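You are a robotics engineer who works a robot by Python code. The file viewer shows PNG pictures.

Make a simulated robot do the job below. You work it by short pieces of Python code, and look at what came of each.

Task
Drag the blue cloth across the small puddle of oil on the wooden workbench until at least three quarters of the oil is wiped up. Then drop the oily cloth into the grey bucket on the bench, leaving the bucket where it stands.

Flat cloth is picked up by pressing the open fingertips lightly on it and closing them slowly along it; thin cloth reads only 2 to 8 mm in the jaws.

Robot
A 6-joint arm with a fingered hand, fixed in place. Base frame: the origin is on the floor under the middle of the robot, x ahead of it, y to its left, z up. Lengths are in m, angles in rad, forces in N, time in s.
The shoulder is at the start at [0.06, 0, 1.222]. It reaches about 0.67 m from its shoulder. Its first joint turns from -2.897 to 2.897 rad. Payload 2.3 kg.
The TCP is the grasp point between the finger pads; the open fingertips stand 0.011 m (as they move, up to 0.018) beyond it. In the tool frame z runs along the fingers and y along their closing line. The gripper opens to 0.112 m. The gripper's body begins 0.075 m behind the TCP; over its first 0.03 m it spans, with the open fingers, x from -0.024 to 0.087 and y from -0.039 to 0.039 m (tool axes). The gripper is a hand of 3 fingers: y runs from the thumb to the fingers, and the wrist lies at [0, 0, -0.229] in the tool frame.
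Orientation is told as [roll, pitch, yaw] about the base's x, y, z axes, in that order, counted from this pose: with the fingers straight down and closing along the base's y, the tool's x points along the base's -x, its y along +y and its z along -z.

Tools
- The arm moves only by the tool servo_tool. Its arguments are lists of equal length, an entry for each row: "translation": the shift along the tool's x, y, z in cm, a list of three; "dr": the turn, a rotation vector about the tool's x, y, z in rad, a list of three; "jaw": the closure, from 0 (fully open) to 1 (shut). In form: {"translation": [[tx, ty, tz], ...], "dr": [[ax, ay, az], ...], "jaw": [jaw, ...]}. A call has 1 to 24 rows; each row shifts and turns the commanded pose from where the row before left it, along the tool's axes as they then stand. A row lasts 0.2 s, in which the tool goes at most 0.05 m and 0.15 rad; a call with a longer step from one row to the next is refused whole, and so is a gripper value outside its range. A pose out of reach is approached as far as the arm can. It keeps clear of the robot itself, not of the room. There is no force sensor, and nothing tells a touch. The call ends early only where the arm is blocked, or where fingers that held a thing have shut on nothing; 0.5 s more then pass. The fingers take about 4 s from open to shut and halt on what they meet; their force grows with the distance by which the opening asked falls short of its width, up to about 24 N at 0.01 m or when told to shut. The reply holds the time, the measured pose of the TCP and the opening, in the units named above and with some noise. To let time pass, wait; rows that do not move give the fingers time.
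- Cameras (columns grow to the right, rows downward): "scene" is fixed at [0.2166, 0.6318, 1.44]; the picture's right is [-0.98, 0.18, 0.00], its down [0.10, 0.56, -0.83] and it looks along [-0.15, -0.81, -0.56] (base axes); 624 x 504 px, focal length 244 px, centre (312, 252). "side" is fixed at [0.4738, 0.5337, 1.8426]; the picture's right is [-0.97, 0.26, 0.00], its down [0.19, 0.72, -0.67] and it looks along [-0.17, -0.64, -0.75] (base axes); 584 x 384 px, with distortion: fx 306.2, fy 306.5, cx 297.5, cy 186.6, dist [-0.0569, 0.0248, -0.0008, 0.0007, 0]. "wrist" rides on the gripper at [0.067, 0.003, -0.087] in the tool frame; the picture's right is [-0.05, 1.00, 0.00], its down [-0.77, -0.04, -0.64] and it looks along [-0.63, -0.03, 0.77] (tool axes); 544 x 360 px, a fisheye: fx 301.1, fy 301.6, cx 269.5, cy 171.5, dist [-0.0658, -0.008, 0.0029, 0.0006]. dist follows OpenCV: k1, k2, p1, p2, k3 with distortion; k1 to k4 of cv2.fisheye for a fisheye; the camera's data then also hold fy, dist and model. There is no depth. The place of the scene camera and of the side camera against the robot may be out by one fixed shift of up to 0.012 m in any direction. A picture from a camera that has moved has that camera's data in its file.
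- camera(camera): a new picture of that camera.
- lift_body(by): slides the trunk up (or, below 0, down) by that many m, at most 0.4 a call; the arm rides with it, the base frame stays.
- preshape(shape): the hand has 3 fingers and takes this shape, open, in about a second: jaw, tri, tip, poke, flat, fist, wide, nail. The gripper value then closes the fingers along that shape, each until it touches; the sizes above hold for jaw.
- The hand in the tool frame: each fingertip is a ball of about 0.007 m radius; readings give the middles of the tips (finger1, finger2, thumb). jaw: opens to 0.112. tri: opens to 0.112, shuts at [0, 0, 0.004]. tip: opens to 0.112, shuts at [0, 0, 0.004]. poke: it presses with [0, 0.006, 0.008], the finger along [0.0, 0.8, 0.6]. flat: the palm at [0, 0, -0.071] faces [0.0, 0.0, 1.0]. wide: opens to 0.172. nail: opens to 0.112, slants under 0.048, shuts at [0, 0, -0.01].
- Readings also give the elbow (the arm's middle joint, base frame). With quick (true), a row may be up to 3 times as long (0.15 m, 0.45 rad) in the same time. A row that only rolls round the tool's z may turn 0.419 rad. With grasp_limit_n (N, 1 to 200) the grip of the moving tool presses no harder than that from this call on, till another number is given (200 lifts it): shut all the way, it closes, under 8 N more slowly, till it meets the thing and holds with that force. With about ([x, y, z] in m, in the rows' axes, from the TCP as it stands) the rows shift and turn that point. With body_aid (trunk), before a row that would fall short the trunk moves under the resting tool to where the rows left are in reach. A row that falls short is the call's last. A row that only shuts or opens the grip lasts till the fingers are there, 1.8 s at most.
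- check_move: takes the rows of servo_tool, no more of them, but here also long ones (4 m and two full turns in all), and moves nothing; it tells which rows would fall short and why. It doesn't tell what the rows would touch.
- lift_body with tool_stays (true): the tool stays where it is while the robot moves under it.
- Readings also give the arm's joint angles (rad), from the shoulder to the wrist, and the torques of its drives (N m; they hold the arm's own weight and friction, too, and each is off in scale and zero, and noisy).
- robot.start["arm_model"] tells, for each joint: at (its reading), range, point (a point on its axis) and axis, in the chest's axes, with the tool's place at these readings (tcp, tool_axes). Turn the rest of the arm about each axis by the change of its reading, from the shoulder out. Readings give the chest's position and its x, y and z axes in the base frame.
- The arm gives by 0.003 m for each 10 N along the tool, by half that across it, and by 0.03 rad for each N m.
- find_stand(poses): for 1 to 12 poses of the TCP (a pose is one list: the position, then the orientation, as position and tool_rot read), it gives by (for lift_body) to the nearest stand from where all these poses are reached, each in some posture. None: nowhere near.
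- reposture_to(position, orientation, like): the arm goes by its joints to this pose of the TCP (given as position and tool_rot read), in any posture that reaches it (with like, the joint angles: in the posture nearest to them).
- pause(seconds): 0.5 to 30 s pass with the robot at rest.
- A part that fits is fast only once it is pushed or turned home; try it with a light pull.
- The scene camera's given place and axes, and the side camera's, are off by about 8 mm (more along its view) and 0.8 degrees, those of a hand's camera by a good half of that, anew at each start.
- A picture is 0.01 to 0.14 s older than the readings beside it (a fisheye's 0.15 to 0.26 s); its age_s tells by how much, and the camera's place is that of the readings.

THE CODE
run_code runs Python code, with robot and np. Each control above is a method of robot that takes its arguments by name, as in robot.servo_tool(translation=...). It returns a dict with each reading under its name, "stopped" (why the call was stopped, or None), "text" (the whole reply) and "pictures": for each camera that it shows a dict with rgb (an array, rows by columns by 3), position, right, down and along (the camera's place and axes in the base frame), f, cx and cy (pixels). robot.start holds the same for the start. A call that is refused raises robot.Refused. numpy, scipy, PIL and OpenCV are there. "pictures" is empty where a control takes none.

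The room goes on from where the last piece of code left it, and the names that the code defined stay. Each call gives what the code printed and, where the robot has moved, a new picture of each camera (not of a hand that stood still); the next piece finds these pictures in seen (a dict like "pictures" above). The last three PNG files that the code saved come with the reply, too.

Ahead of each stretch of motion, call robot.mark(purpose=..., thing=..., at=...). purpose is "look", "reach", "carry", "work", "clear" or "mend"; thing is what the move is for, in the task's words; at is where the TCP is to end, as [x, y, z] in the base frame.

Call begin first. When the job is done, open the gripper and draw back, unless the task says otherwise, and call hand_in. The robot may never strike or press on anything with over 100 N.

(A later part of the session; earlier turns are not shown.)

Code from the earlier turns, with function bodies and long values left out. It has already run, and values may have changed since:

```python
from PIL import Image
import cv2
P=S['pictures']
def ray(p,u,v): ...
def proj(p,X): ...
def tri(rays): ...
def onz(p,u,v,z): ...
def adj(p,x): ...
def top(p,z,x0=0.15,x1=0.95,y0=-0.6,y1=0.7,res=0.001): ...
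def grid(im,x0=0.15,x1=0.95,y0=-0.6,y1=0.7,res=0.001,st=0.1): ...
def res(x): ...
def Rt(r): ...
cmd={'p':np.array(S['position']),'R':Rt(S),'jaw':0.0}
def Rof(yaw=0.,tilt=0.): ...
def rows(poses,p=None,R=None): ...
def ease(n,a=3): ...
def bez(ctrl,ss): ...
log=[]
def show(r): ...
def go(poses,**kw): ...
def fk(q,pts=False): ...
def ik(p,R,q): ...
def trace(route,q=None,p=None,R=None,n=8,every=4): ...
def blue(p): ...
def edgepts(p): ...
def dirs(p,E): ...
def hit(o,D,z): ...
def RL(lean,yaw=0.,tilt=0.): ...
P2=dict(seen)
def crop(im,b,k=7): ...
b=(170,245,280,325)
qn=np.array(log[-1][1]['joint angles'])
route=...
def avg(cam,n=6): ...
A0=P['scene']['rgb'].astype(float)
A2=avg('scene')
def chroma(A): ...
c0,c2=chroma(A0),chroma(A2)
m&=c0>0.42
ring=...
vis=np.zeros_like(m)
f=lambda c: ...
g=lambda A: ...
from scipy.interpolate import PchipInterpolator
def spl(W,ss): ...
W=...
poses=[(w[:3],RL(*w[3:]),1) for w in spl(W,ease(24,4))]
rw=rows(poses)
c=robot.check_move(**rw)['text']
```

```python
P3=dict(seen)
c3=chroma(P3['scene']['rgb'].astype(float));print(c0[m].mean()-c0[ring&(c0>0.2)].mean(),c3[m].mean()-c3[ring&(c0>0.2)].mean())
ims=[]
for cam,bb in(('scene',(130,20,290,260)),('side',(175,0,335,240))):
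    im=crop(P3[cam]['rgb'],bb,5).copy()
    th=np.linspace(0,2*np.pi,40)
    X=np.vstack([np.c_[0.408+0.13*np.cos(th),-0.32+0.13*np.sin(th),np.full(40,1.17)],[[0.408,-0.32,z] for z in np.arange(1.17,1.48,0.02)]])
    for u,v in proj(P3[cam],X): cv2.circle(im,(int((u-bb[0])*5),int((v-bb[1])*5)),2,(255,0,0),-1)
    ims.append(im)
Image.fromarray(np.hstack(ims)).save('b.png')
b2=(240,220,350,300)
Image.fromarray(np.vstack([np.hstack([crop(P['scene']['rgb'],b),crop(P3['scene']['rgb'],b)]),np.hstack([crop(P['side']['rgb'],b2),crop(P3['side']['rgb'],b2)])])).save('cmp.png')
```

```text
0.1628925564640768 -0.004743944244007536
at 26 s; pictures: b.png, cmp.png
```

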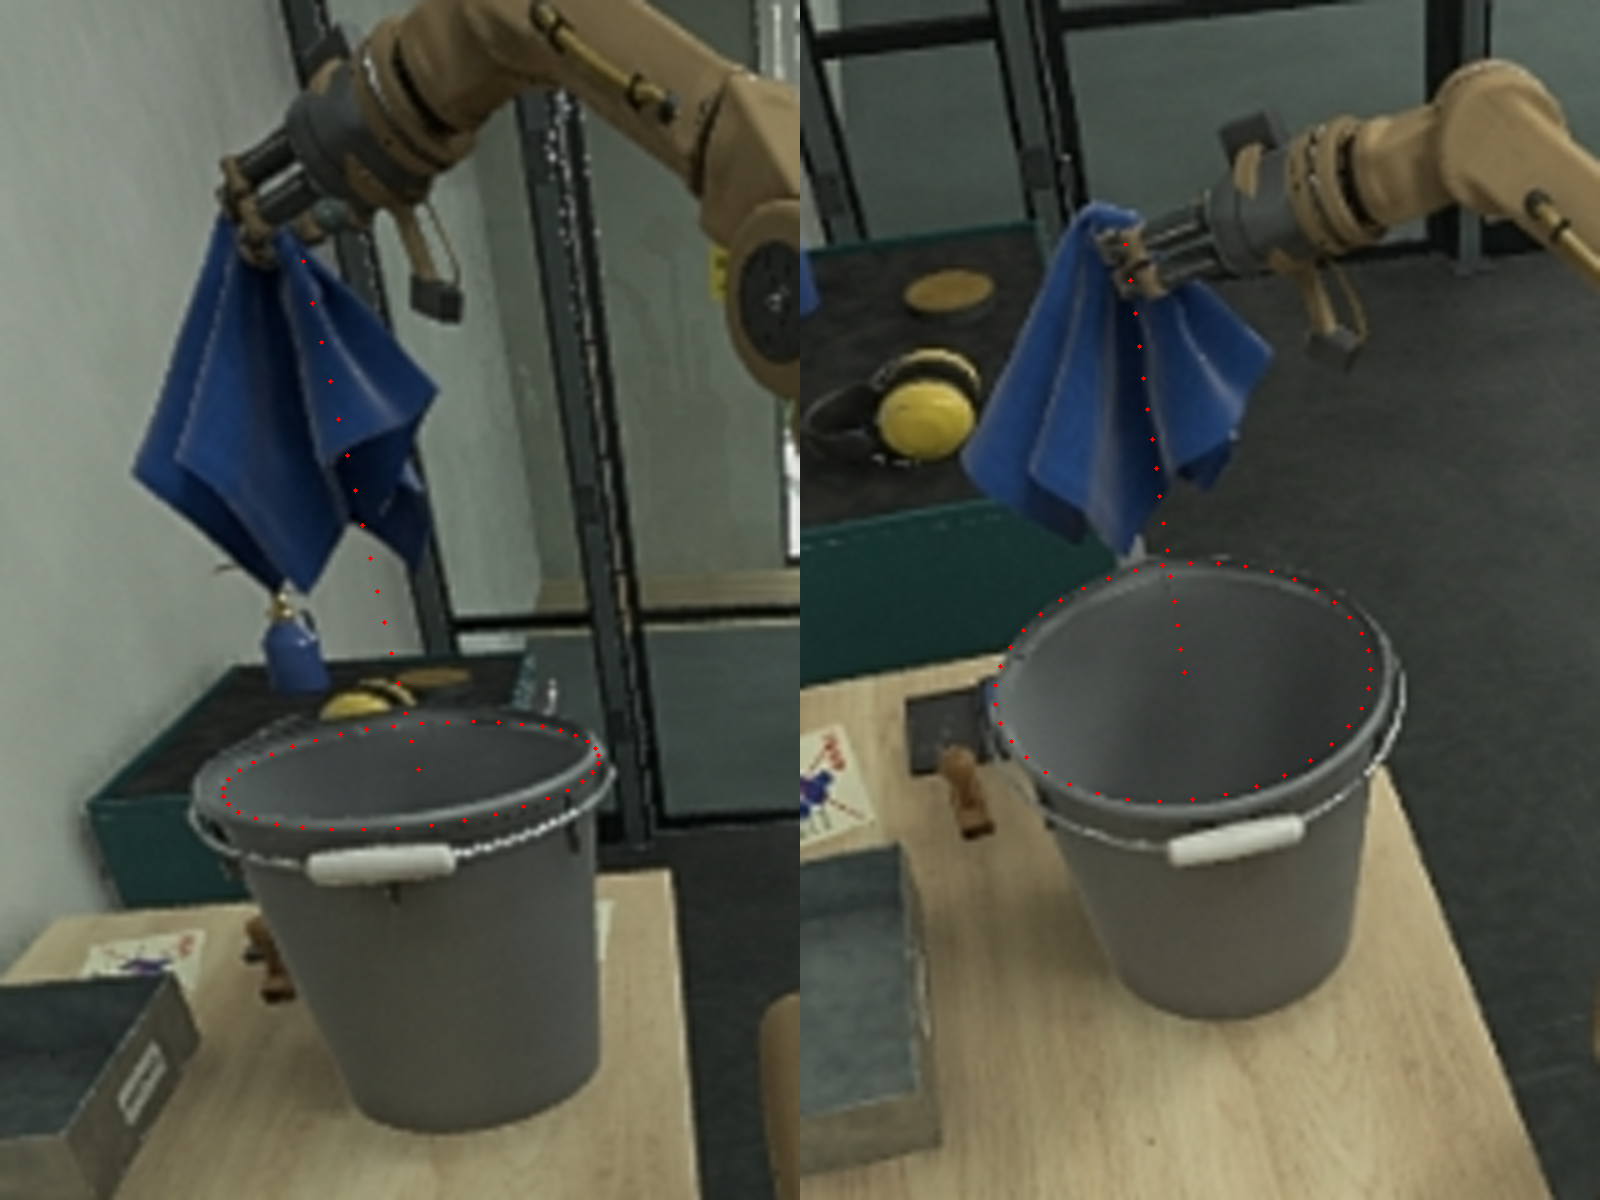

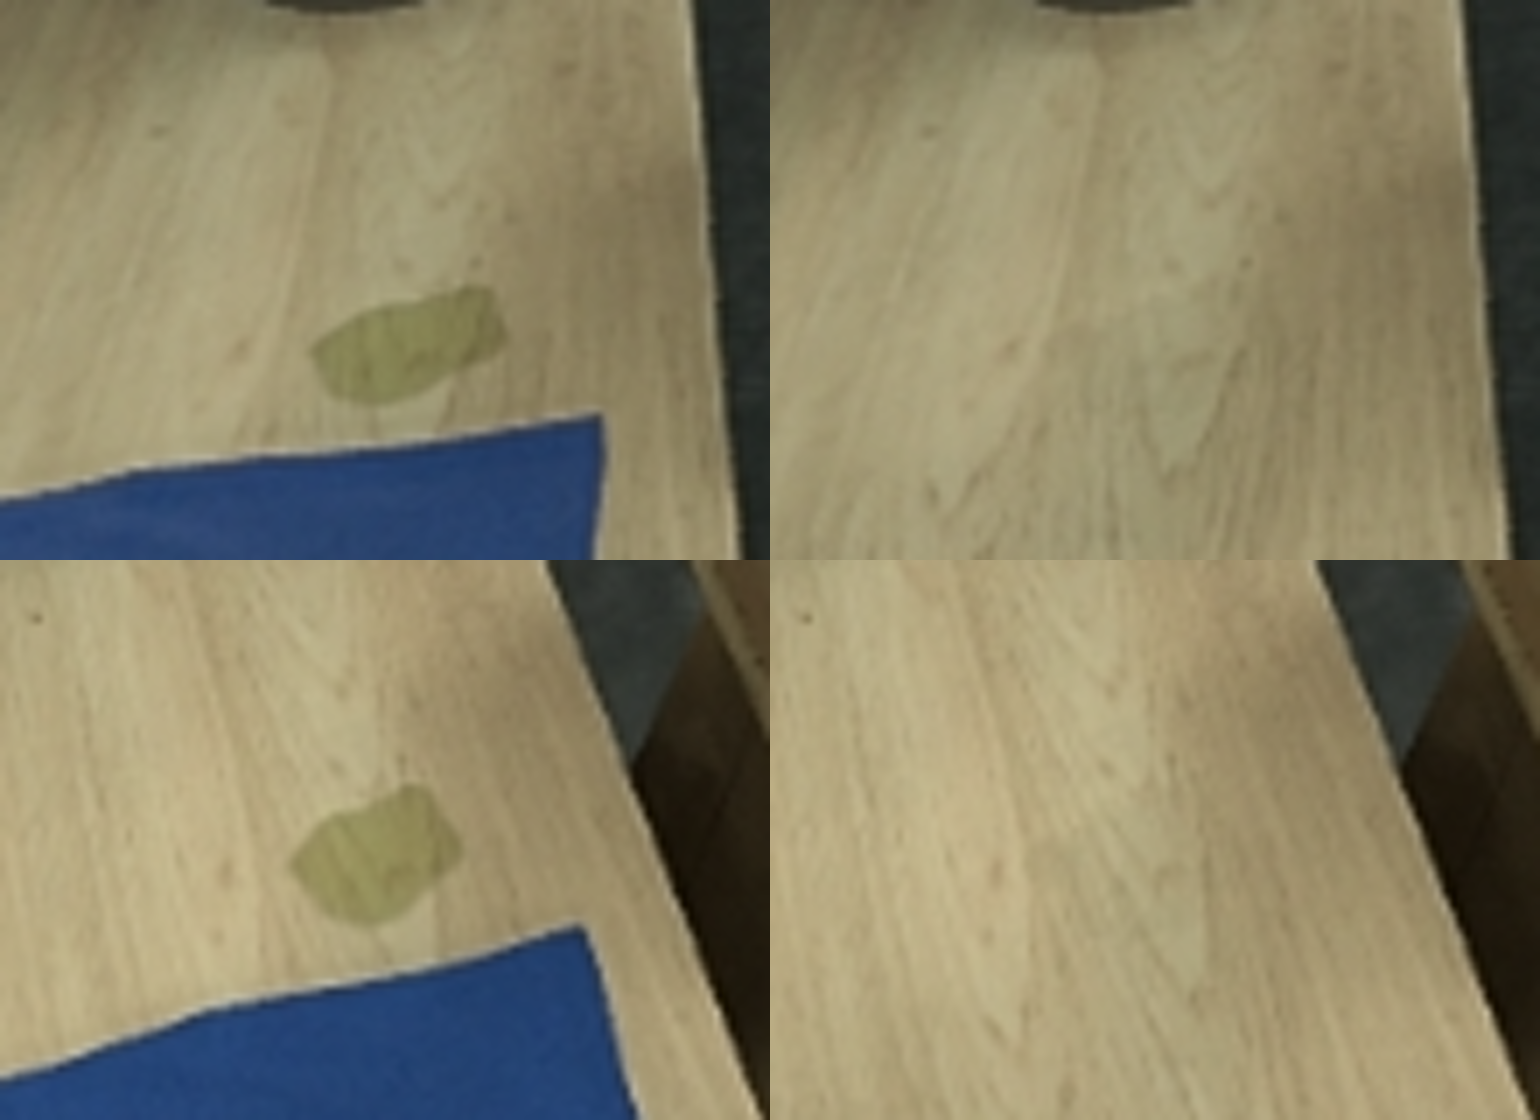

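```python
W=[[0.408,-0.32,1.47,-0.1,-0.75,1.18],[0.39,-0.313,1.385,-0.1,-0.75,1.03],[0.386,-0.312,1.29,-0.09,-0.75,0.76],[0.394,-0.315,1.19,-0.06,-0.75,0.38]]
poses=[(w[:3],RL(*w[3:]),1) for w in spl(W,ease(13,3))]
rw=rows(poses);print(np.linalg.norm(rw['translation'],axis=1).max(),np.linalg.norm(rw['dr'],axis=1).max())
c=robot.check_move(**rw)['text'];print(c)
if 'would fall short' not in c:
    robot.mark(purpose='carry',thing='oily cloth',at=[0.394,-0.315,1.19])
    r=go(poses)
```

```text
2.7272703483265186 0.10083319189801622
every row is in reach
fingertips at the last pose, as now bent (base frame): [[0.393, -0.304, 1.184], [0.408, -0.316, 1.191], [0.389, -0.323, 1.187]]
stopped None
time 31.2
position [0.3928, -0.3162, 1.1893]
tool_rot [0.059, -0.385, -0.746]
opening 0.0108
fingertips [[0.0101, 0.008, 0.0032], [-0.0103, 0.0082, 0.0031], [0.0005, -0.0095, 0.0012]]
joint angles [0.798, 0.649, 0.0, 0.993, -2.684, -1.319, 1.855]
joint torques [-0.47, -6.16, -0.04, -3.3, 0.0, 0.16, 0.04]
chest position [0.0004, -0.0006, 1.2225]
cmd [ 0.394 -0.315  1.19 ] err [-0.0012 -0.0012 -0.0007]
at 31 s; pictures: scene, wrist, side
```

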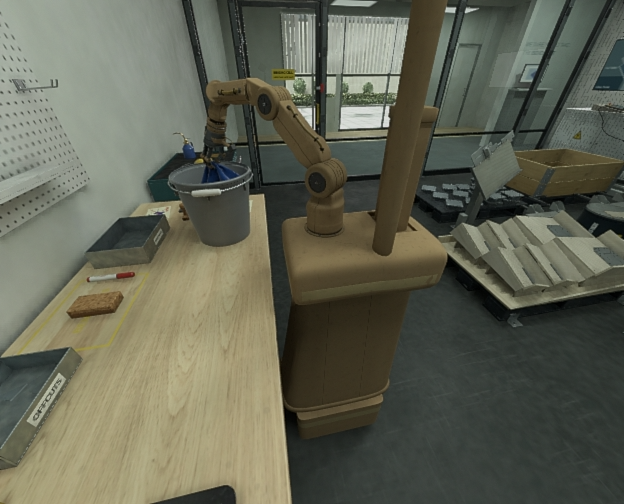

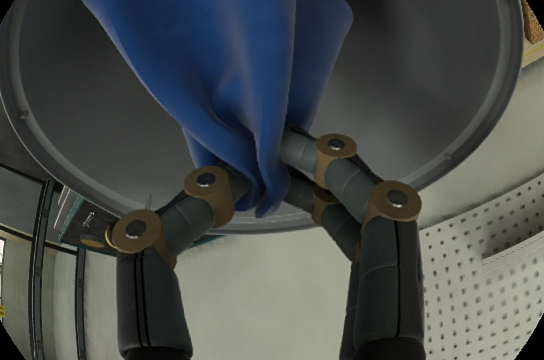

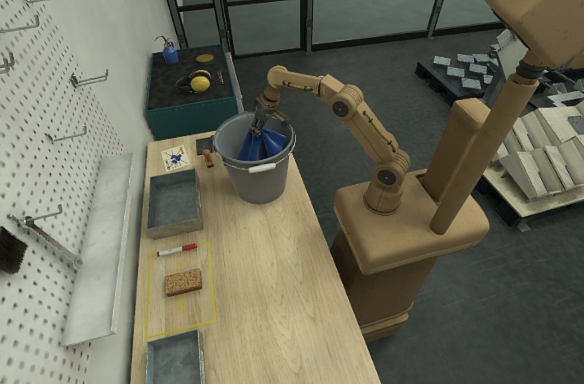

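```python
W=[[0.394,-0.315,1.19,-0.06,-0.75,0.38],[0.36,-0.28,1.255,-0.06,-0.75,0.35],[0.30,-0.22,1.31,-0.04,-0.75,0.25]]
ws=spl(W,ease(9,3))
poses=[(cmd['p'],cmd['R'],0.6),(cmd['p'],cmd['R'],0.45)]+[(w[:3],RL(*w[3:]),j) for w,j in zip(ws,np.linspace(0.4,0,9))]
c=robot.check_move(**rows(poses))['text'];print(c)
if 'would fall short' not in c:
    robot.mark(purpose='clear',thing='oily cloth',at=[0.30,-0.22,1.31])
    r=go(poses)
```

```text
every row is in reach
fingertips at the last pose, as now bent (base frame): [[0.3, -0.208, 1.304], [0.314, -0.221, 1.309], [0.294, -0.228, 1.307]]
stopped None
time 37.8
position [0.3013, -0.2186, 1.3096]
tool_rot [0.041, -0.253, -0.746]
opening 0.1119
fingertips [[0.0103, 0.063, 0.0054], [-0.0105, 0.0628, 0.0052], [-0.0005, -0.0642, 0.0031]]
joint angles [0.771, 0.215, 0.0, 1.051, -2.44, -1.99, 2.204]
joint torques [0.11, -3.68, -0.02, -2.94, 0.12, 0.06, 0.0]
chest position [0.0001, -0.0001, 1.2225]
cmd [ 0.3  -0.22  1.31] err [ 0.0013  0.0014 -0.0004]
at 38 s; pictures: scene, wrist, side
```

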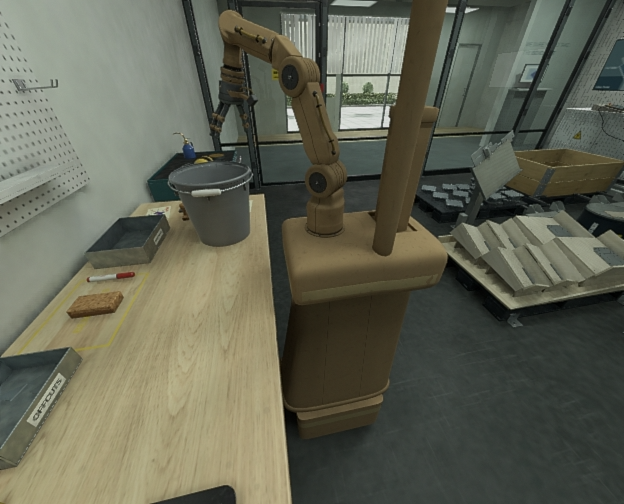

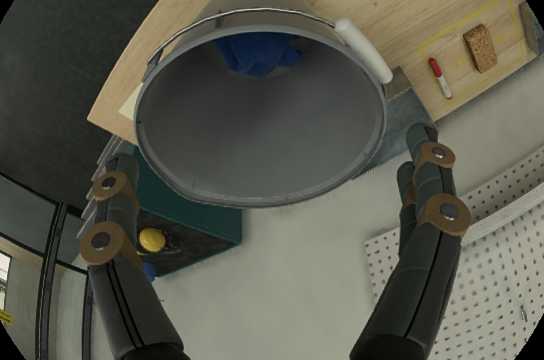

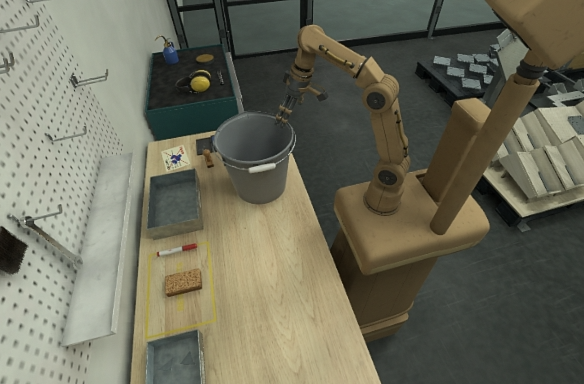

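Request:
hand_in()

```text
Handed in.
```

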